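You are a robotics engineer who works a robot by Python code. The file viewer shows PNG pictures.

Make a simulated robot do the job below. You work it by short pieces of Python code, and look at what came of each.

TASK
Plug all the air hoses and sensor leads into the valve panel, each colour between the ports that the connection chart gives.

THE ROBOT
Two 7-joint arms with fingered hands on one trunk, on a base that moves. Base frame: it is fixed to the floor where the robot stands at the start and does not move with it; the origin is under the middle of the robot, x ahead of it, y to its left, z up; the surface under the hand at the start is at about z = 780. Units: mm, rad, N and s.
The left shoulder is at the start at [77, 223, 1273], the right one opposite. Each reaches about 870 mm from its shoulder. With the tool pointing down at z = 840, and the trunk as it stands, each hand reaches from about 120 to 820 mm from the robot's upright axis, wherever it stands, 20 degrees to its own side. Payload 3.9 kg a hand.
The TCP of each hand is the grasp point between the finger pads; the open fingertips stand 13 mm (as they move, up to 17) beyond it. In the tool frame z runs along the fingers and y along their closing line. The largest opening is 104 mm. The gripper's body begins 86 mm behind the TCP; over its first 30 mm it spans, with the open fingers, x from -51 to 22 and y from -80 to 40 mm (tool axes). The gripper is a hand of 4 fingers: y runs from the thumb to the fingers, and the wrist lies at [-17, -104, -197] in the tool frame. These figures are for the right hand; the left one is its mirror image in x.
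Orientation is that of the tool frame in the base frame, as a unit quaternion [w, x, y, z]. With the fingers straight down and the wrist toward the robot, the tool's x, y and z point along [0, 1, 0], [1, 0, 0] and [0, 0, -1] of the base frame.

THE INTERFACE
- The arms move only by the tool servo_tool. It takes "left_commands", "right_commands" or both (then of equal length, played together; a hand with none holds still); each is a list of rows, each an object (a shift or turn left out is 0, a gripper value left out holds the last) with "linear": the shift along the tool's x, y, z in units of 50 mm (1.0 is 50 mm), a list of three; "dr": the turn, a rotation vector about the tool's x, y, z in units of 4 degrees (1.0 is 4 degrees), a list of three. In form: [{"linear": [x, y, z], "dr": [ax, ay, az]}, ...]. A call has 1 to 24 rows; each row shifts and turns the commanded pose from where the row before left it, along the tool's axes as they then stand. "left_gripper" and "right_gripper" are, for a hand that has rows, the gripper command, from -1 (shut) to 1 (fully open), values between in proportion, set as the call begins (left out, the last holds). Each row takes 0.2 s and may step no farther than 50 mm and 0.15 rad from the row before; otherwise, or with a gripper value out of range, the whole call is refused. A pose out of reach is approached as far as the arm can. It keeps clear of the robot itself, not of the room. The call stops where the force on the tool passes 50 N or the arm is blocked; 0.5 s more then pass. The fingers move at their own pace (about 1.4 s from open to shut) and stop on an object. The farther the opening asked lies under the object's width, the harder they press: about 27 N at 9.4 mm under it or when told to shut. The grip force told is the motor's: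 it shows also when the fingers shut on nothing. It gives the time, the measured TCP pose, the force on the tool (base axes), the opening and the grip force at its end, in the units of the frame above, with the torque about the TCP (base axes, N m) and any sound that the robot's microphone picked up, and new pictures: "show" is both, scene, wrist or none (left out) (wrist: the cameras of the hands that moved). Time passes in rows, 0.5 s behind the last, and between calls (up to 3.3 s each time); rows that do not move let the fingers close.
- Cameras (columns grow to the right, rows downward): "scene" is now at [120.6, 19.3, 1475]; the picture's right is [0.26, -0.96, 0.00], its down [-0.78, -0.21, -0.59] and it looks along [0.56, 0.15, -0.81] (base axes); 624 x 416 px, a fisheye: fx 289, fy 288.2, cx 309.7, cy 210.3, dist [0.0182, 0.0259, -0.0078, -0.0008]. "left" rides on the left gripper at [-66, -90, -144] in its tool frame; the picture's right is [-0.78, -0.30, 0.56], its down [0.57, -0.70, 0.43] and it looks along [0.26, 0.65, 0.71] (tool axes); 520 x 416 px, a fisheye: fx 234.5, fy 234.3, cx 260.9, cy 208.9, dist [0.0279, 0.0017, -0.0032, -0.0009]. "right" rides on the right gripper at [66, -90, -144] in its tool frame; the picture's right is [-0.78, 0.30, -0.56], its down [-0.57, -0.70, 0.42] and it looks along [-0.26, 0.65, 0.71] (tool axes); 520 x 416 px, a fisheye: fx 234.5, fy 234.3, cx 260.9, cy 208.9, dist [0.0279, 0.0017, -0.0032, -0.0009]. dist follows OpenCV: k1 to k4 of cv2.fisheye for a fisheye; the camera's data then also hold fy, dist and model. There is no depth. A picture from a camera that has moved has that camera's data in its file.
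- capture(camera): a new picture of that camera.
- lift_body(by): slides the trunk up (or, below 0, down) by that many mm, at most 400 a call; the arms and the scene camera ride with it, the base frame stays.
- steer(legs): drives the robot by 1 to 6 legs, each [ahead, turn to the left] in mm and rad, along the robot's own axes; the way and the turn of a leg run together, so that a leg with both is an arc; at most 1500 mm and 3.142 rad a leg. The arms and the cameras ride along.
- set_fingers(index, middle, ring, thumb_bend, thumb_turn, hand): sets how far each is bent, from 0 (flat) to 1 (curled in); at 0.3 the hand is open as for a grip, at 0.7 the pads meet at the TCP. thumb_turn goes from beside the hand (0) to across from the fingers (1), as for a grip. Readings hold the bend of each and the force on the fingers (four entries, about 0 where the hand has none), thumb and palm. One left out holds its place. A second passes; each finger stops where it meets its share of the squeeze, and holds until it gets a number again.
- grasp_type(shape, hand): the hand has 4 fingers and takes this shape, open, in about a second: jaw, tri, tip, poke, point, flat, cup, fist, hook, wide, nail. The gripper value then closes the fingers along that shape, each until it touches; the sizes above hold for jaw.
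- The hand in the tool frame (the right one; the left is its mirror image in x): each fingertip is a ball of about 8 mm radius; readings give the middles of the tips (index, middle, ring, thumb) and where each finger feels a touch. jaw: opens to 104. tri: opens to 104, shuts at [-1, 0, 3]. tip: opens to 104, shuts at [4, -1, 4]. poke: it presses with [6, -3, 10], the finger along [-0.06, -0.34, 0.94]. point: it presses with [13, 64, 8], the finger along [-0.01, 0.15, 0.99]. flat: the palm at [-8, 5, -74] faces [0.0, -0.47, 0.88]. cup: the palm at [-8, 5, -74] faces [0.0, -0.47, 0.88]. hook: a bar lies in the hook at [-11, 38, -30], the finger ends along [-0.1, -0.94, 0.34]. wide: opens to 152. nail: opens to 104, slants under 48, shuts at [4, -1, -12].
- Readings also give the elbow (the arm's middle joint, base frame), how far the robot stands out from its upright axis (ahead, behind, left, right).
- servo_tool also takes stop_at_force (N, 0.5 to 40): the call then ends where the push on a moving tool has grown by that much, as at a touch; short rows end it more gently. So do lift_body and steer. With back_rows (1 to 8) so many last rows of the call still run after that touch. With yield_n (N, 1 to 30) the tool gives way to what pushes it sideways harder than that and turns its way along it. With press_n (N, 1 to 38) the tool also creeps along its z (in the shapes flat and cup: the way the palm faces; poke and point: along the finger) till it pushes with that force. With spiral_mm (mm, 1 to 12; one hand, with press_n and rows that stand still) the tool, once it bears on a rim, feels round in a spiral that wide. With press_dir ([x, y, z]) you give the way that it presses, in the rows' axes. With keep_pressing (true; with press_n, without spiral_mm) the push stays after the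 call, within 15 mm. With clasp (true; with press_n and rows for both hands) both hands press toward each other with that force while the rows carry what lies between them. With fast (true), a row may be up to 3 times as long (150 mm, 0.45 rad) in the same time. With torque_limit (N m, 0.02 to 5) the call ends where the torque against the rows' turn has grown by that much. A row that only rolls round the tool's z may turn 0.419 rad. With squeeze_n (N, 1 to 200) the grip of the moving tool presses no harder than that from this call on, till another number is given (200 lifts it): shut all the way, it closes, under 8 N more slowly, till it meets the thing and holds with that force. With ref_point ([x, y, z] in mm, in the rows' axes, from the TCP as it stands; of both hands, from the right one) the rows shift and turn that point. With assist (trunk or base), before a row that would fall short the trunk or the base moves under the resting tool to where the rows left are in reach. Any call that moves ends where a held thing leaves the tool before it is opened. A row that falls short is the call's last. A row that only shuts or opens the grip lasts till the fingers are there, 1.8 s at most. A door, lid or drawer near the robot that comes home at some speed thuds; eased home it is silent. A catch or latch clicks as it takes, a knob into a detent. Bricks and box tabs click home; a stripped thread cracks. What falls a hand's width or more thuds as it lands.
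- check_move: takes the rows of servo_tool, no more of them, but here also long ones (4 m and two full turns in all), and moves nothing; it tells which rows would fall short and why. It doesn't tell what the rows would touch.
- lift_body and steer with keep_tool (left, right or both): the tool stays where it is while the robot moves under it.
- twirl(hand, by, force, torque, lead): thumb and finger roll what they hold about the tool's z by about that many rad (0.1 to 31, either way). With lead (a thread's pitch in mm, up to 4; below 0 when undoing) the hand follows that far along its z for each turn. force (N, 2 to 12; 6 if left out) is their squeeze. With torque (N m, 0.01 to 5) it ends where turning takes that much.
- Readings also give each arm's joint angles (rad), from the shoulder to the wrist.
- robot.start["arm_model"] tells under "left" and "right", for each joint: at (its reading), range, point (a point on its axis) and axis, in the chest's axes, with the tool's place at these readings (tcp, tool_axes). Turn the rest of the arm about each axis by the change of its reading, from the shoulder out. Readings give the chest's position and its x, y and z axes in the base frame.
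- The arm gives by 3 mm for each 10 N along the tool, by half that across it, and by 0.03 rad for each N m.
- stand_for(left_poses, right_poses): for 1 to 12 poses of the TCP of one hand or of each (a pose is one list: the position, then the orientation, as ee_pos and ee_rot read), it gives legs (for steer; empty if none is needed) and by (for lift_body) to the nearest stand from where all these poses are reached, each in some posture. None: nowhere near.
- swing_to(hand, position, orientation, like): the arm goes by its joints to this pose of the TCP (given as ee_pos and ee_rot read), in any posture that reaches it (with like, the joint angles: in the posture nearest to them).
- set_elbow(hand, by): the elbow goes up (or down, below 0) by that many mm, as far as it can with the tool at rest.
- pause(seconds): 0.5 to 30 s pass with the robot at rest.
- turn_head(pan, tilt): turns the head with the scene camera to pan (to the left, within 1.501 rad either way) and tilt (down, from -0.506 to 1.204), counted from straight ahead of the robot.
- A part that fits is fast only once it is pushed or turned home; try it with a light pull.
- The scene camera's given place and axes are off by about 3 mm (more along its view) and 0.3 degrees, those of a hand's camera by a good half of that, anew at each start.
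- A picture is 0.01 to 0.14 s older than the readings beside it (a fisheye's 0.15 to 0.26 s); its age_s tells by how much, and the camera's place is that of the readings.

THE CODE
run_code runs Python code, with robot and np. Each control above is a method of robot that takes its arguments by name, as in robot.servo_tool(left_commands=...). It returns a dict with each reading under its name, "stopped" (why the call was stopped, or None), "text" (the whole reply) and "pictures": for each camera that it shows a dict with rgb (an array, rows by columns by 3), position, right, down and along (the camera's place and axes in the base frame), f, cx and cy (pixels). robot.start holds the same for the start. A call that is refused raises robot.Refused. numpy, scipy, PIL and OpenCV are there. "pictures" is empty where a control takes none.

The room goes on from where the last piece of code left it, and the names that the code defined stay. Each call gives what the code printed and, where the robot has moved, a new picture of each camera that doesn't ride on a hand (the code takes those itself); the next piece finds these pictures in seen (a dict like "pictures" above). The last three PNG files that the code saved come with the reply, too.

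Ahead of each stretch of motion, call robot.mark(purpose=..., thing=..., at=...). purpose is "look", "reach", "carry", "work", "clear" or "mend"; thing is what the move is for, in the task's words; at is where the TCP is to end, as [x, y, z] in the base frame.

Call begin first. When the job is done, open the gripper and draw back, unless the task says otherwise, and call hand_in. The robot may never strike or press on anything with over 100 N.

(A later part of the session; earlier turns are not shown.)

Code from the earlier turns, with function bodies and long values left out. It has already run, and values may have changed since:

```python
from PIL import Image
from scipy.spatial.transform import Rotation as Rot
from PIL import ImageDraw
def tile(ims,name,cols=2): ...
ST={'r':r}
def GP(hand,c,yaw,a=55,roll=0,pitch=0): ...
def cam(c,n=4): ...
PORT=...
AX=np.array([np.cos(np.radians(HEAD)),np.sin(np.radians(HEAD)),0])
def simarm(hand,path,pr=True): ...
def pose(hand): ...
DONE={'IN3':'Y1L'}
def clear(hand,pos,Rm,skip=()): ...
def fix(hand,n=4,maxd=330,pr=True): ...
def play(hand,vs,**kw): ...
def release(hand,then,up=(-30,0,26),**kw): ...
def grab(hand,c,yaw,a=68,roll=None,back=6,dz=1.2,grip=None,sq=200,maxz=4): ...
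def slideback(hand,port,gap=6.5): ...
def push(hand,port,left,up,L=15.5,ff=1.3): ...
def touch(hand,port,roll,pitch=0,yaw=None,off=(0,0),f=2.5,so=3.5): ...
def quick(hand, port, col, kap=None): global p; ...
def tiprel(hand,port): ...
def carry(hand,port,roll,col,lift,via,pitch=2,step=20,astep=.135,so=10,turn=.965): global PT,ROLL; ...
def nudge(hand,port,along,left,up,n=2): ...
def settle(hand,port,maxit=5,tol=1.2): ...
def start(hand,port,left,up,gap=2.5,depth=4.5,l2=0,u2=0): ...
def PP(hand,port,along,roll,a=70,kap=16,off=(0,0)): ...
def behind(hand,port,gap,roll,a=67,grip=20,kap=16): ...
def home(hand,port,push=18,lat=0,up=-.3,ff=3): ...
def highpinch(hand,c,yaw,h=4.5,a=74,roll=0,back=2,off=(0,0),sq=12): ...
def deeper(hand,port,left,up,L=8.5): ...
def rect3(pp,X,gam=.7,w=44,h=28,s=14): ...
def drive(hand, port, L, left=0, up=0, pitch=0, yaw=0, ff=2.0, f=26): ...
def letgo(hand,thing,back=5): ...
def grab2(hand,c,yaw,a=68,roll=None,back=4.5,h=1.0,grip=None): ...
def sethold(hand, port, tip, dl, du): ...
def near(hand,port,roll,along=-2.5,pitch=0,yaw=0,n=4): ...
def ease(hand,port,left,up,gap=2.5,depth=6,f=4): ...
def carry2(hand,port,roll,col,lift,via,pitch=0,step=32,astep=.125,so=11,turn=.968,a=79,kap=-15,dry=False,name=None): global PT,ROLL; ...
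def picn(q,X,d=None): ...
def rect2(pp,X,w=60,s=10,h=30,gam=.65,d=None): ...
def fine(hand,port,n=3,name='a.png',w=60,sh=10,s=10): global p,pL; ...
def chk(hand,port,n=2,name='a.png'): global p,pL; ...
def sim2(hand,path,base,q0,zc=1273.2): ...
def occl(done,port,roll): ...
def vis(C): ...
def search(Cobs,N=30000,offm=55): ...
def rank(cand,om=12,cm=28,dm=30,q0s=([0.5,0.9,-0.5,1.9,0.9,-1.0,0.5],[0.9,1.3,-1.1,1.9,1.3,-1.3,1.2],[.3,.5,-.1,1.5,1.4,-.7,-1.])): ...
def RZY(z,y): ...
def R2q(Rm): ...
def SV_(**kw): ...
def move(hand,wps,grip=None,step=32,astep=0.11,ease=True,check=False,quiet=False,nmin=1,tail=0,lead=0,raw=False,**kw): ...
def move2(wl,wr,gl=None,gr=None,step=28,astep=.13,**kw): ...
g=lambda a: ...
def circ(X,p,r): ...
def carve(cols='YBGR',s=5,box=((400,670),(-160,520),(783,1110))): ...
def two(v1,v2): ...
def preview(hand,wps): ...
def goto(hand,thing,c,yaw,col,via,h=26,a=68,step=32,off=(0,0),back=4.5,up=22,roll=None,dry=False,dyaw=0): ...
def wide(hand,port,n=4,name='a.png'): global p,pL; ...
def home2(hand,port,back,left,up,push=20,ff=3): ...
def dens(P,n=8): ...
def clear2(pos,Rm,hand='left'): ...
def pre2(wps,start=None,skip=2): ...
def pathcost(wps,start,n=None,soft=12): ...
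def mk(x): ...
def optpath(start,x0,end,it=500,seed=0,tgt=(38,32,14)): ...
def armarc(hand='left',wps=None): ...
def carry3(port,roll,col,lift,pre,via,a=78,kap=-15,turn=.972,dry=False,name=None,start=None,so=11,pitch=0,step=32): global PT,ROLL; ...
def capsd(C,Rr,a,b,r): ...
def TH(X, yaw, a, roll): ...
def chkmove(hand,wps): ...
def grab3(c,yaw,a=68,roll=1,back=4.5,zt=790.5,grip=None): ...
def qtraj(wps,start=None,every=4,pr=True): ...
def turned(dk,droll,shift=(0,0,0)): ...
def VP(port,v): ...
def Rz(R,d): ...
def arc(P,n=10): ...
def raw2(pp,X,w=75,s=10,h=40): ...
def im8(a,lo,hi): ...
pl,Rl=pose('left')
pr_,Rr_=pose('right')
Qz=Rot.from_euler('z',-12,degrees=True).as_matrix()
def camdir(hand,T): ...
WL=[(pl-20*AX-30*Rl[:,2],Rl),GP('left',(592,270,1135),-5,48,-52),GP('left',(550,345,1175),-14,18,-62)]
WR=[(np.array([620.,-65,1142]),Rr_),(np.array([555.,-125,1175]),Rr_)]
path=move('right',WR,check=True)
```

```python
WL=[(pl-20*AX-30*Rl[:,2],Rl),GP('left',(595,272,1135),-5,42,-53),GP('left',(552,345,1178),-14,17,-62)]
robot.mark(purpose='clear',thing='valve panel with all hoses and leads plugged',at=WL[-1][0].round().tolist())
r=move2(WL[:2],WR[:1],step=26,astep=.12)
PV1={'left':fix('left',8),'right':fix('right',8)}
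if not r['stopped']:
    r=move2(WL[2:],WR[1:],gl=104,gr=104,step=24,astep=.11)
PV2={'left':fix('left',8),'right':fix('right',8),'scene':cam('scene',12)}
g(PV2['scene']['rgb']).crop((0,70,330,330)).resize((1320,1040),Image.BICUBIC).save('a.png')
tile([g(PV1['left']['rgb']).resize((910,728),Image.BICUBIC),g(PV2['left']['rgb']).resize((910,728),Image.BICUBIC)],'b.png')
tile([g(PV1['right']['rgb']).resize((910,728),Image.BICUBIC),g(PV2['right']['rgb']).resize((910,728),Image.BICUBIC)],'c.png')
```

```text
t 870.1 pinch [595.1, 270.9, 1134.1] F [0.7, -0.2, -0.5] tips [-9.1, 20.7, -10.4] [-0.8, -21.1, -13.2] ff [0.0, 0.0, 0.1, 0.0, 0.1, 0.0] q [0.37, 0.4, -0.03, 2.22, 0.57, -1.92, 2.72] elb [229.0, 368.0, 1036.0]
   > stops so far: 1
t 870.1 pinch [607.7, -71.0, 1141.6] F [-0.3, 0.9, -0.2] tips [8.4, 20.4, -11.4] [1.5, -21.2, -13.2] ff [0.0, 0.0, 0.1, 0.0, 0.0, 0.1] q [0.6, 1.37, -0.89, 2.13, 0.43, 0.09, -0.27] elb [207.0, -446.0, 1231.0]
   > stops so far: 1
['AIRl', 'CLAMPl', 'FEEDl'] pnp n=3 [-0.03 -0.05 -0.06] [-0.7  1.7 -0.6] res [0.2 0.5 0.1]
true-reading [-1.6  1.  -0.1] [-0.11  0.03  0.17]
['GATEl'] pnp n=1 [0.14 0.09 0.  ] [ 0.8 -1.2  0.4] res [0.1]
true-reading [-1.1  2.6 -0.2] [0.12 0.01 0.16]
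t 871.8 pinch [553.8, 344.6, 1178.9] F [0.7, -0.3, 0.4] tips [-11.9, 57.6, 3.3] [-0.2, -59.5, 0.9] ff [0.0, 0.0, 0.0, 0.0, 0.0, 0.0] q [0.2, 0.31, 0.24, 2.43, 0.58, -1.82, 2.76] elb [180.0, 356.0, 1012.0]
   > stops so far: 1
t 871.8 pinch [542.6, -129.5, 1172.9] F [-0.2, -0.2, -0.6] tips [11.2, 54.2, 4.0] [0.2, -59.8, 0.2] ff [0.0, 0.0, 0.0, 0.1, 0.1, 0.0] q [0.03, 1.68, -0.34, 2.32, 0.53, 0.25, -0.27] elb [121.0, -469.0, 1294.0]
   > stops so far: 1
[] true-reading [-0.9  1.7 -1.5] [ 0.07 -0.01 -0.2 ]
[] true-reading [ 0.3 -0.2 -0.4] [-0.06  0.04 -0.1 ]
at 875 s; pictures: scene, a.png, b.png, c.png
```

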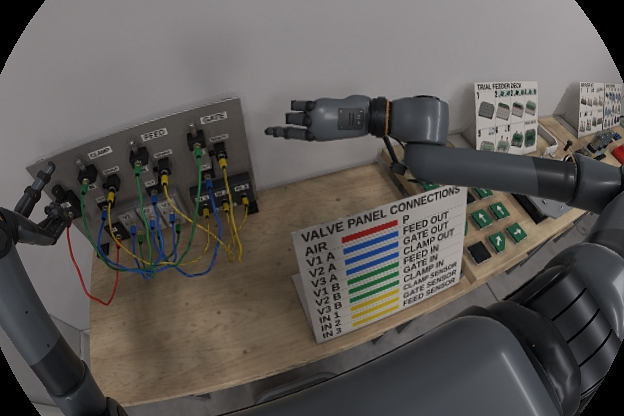

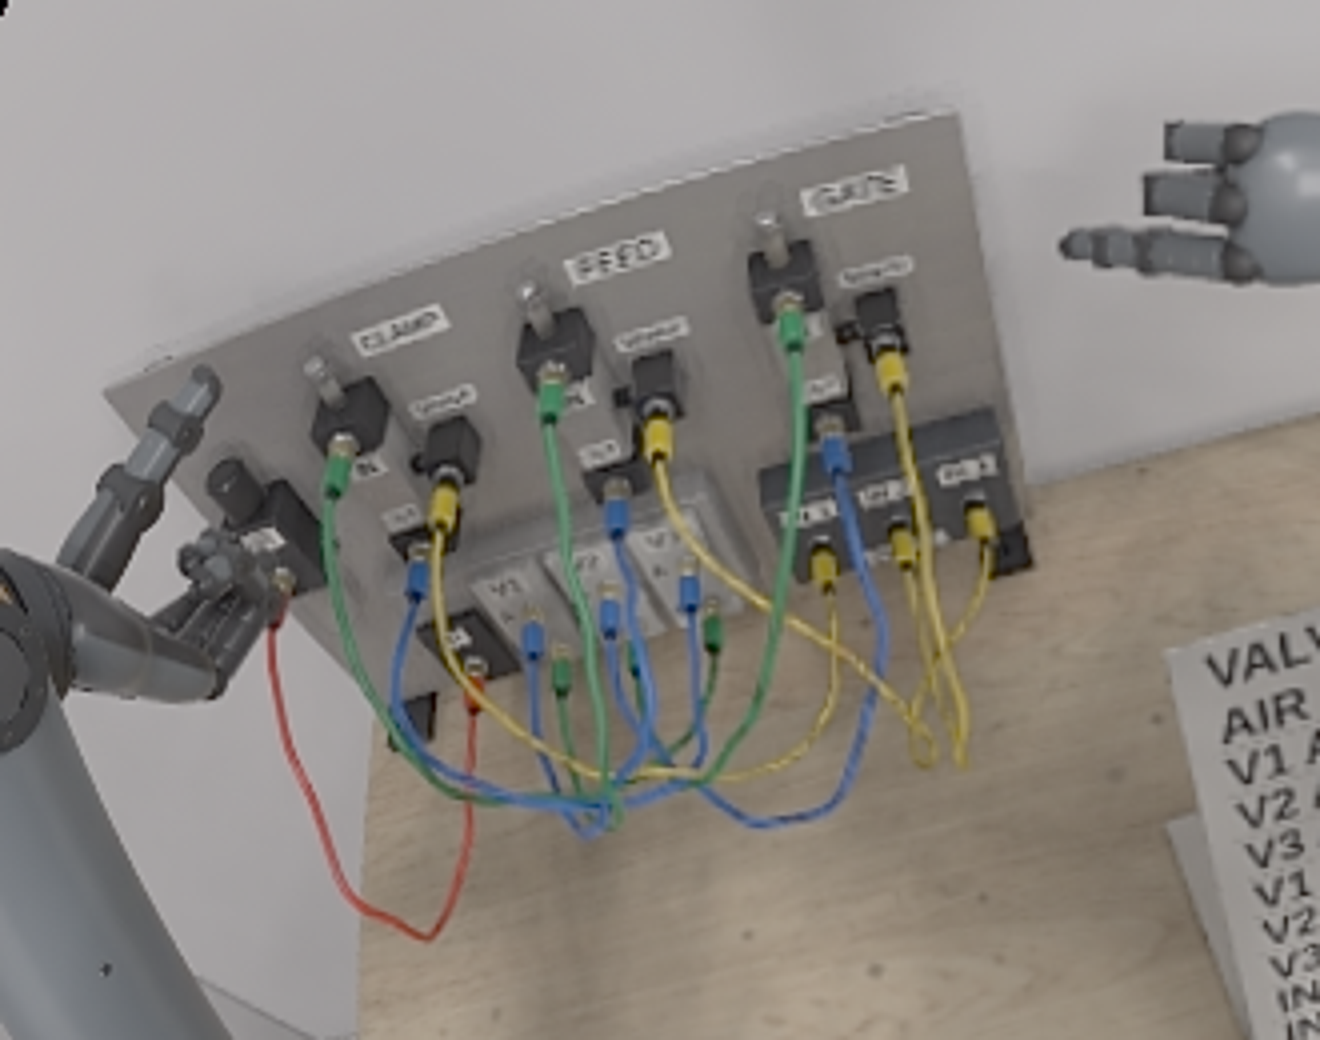

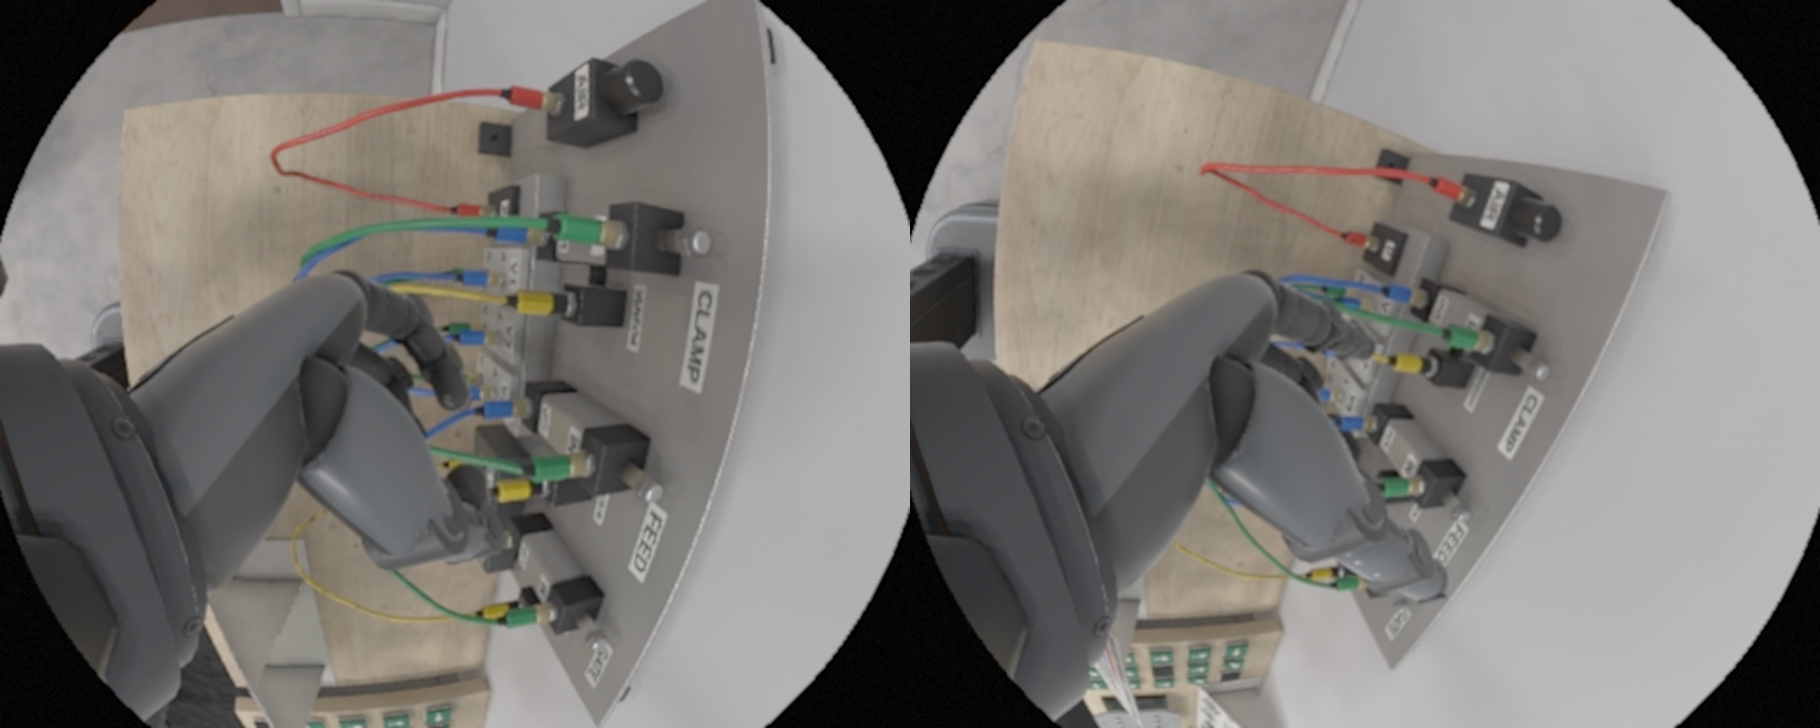

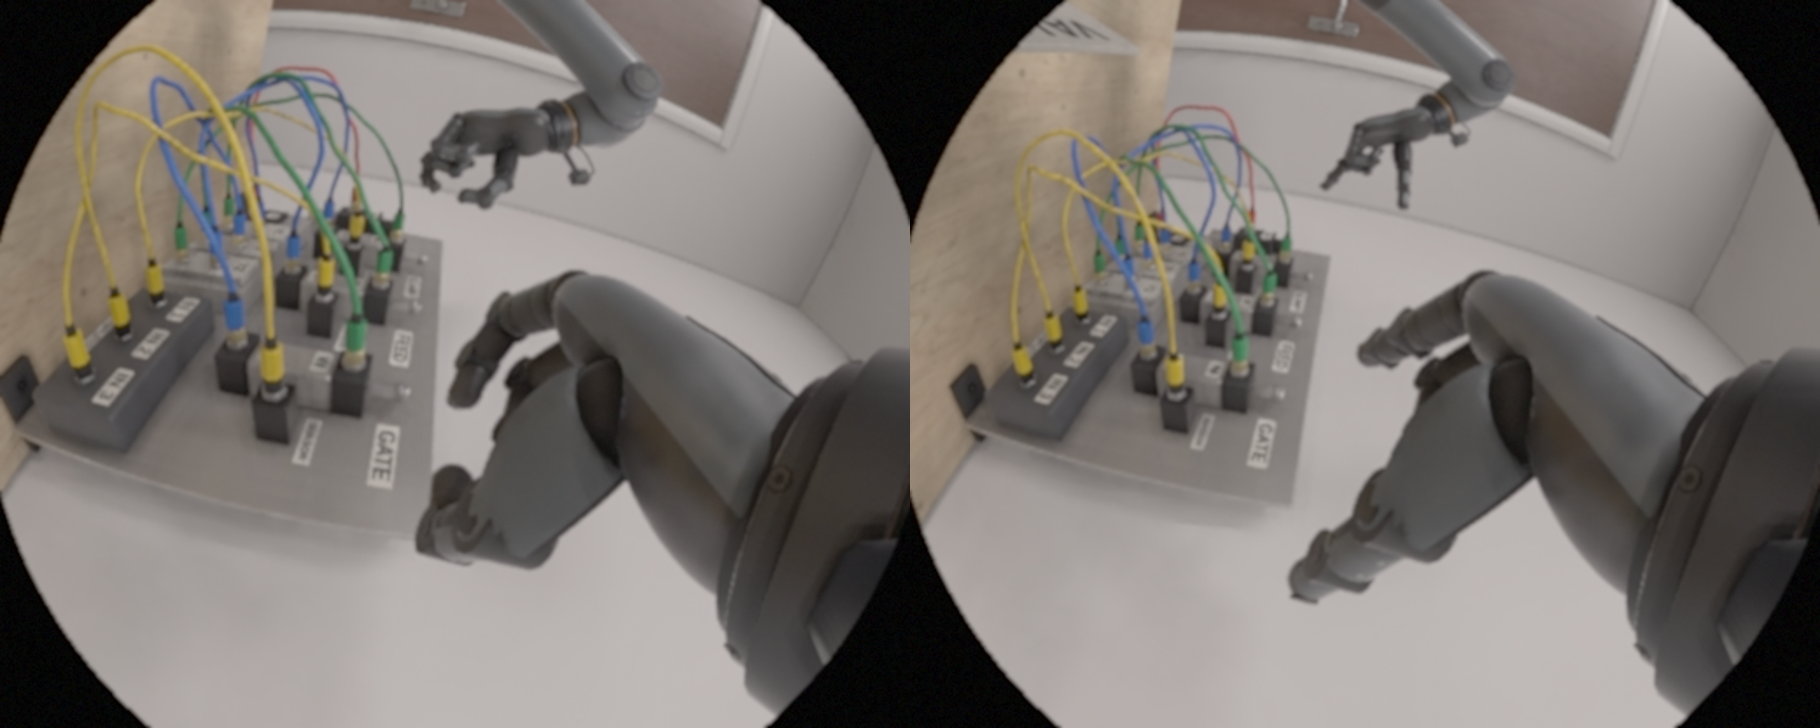

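```python
def sheet(names,cams,fn):
    W,H=300,150; S=Image.new('RGB',(W*len(cams)+60,H*len(names))); d=ImageDraw.Draw(S)
    for i,n in enumerate(names):
        d.text((4,i*H+60),n,fill=(255,255,0))
        for j,c in enumerate(cams):
            S.paste(rect2(c,PORT[n],60,5,gam=.6),(60+j*W,i*H))
    S.save(fn)
cams=[PV1['left'],PV2['left'],PV1['right'],PV2['right'],PV2['scene']]
sheet(['AIR','P','V1A','V1B','V2A','V2B','V3A'],cams,'a.png')
sheet(['V3B','IN1','IN2','IN3','cIN','cOUT','cS'],cams,'b.png')
sheet(['fIN','fOUT','fS','gIN','gOUT','gS'],cams,'c.png')
```

```text
at 875 s; pictures: a.png, b.png, c.png
```

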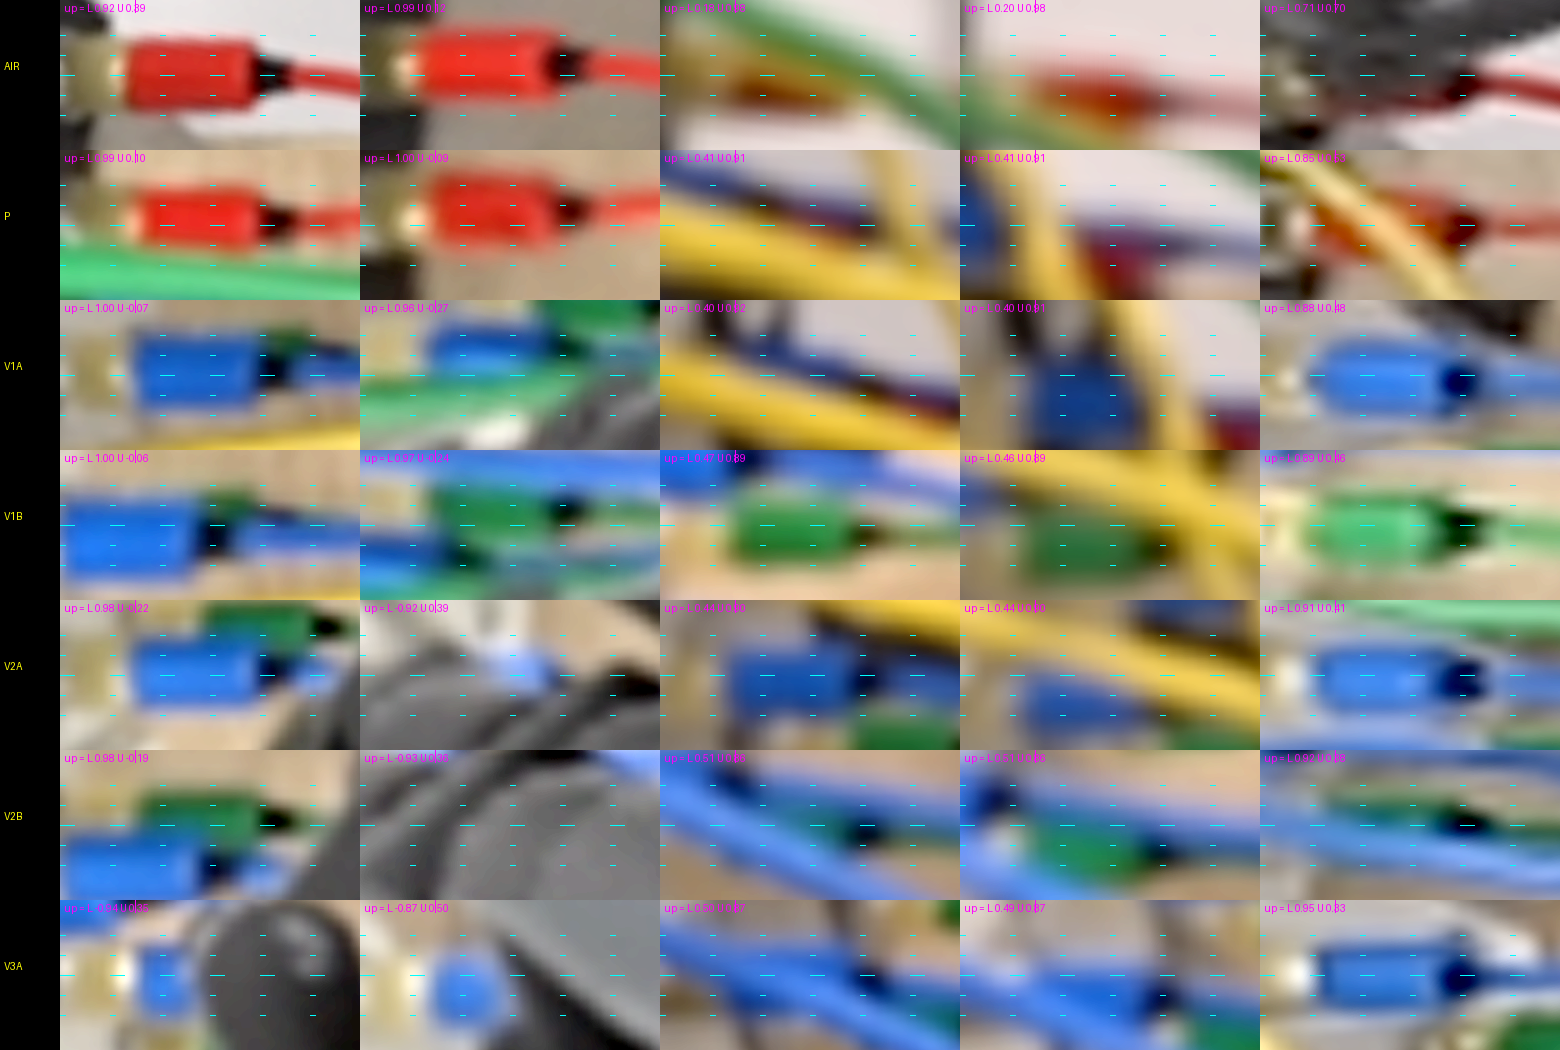

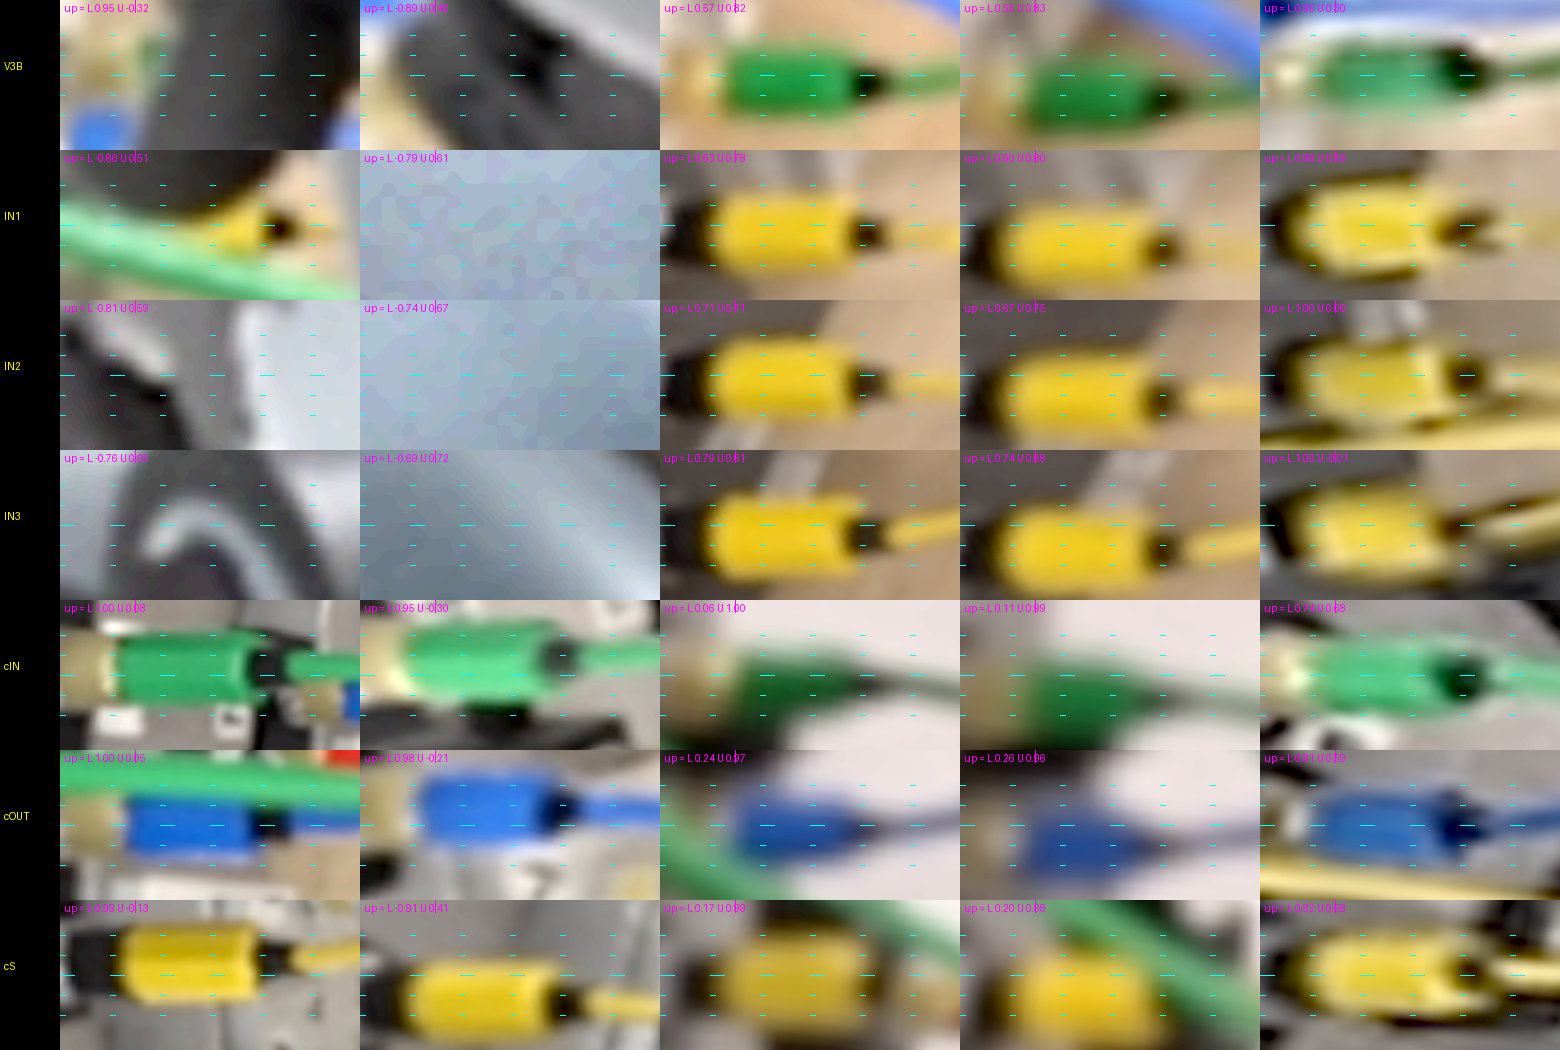

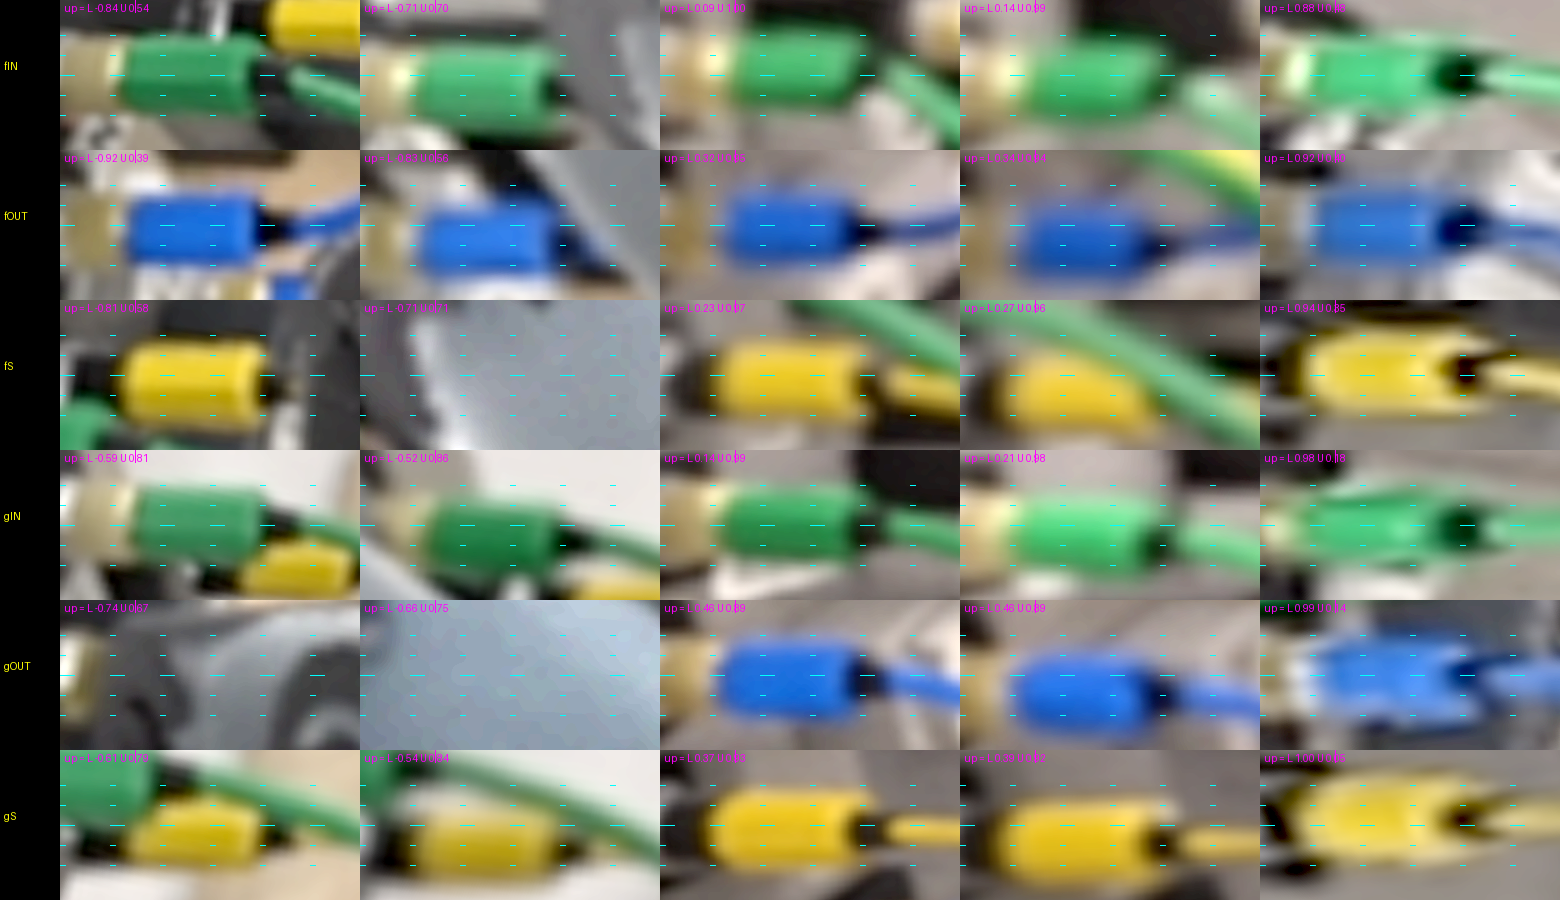

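Request:
hand_in()

```text
Handed in.
```

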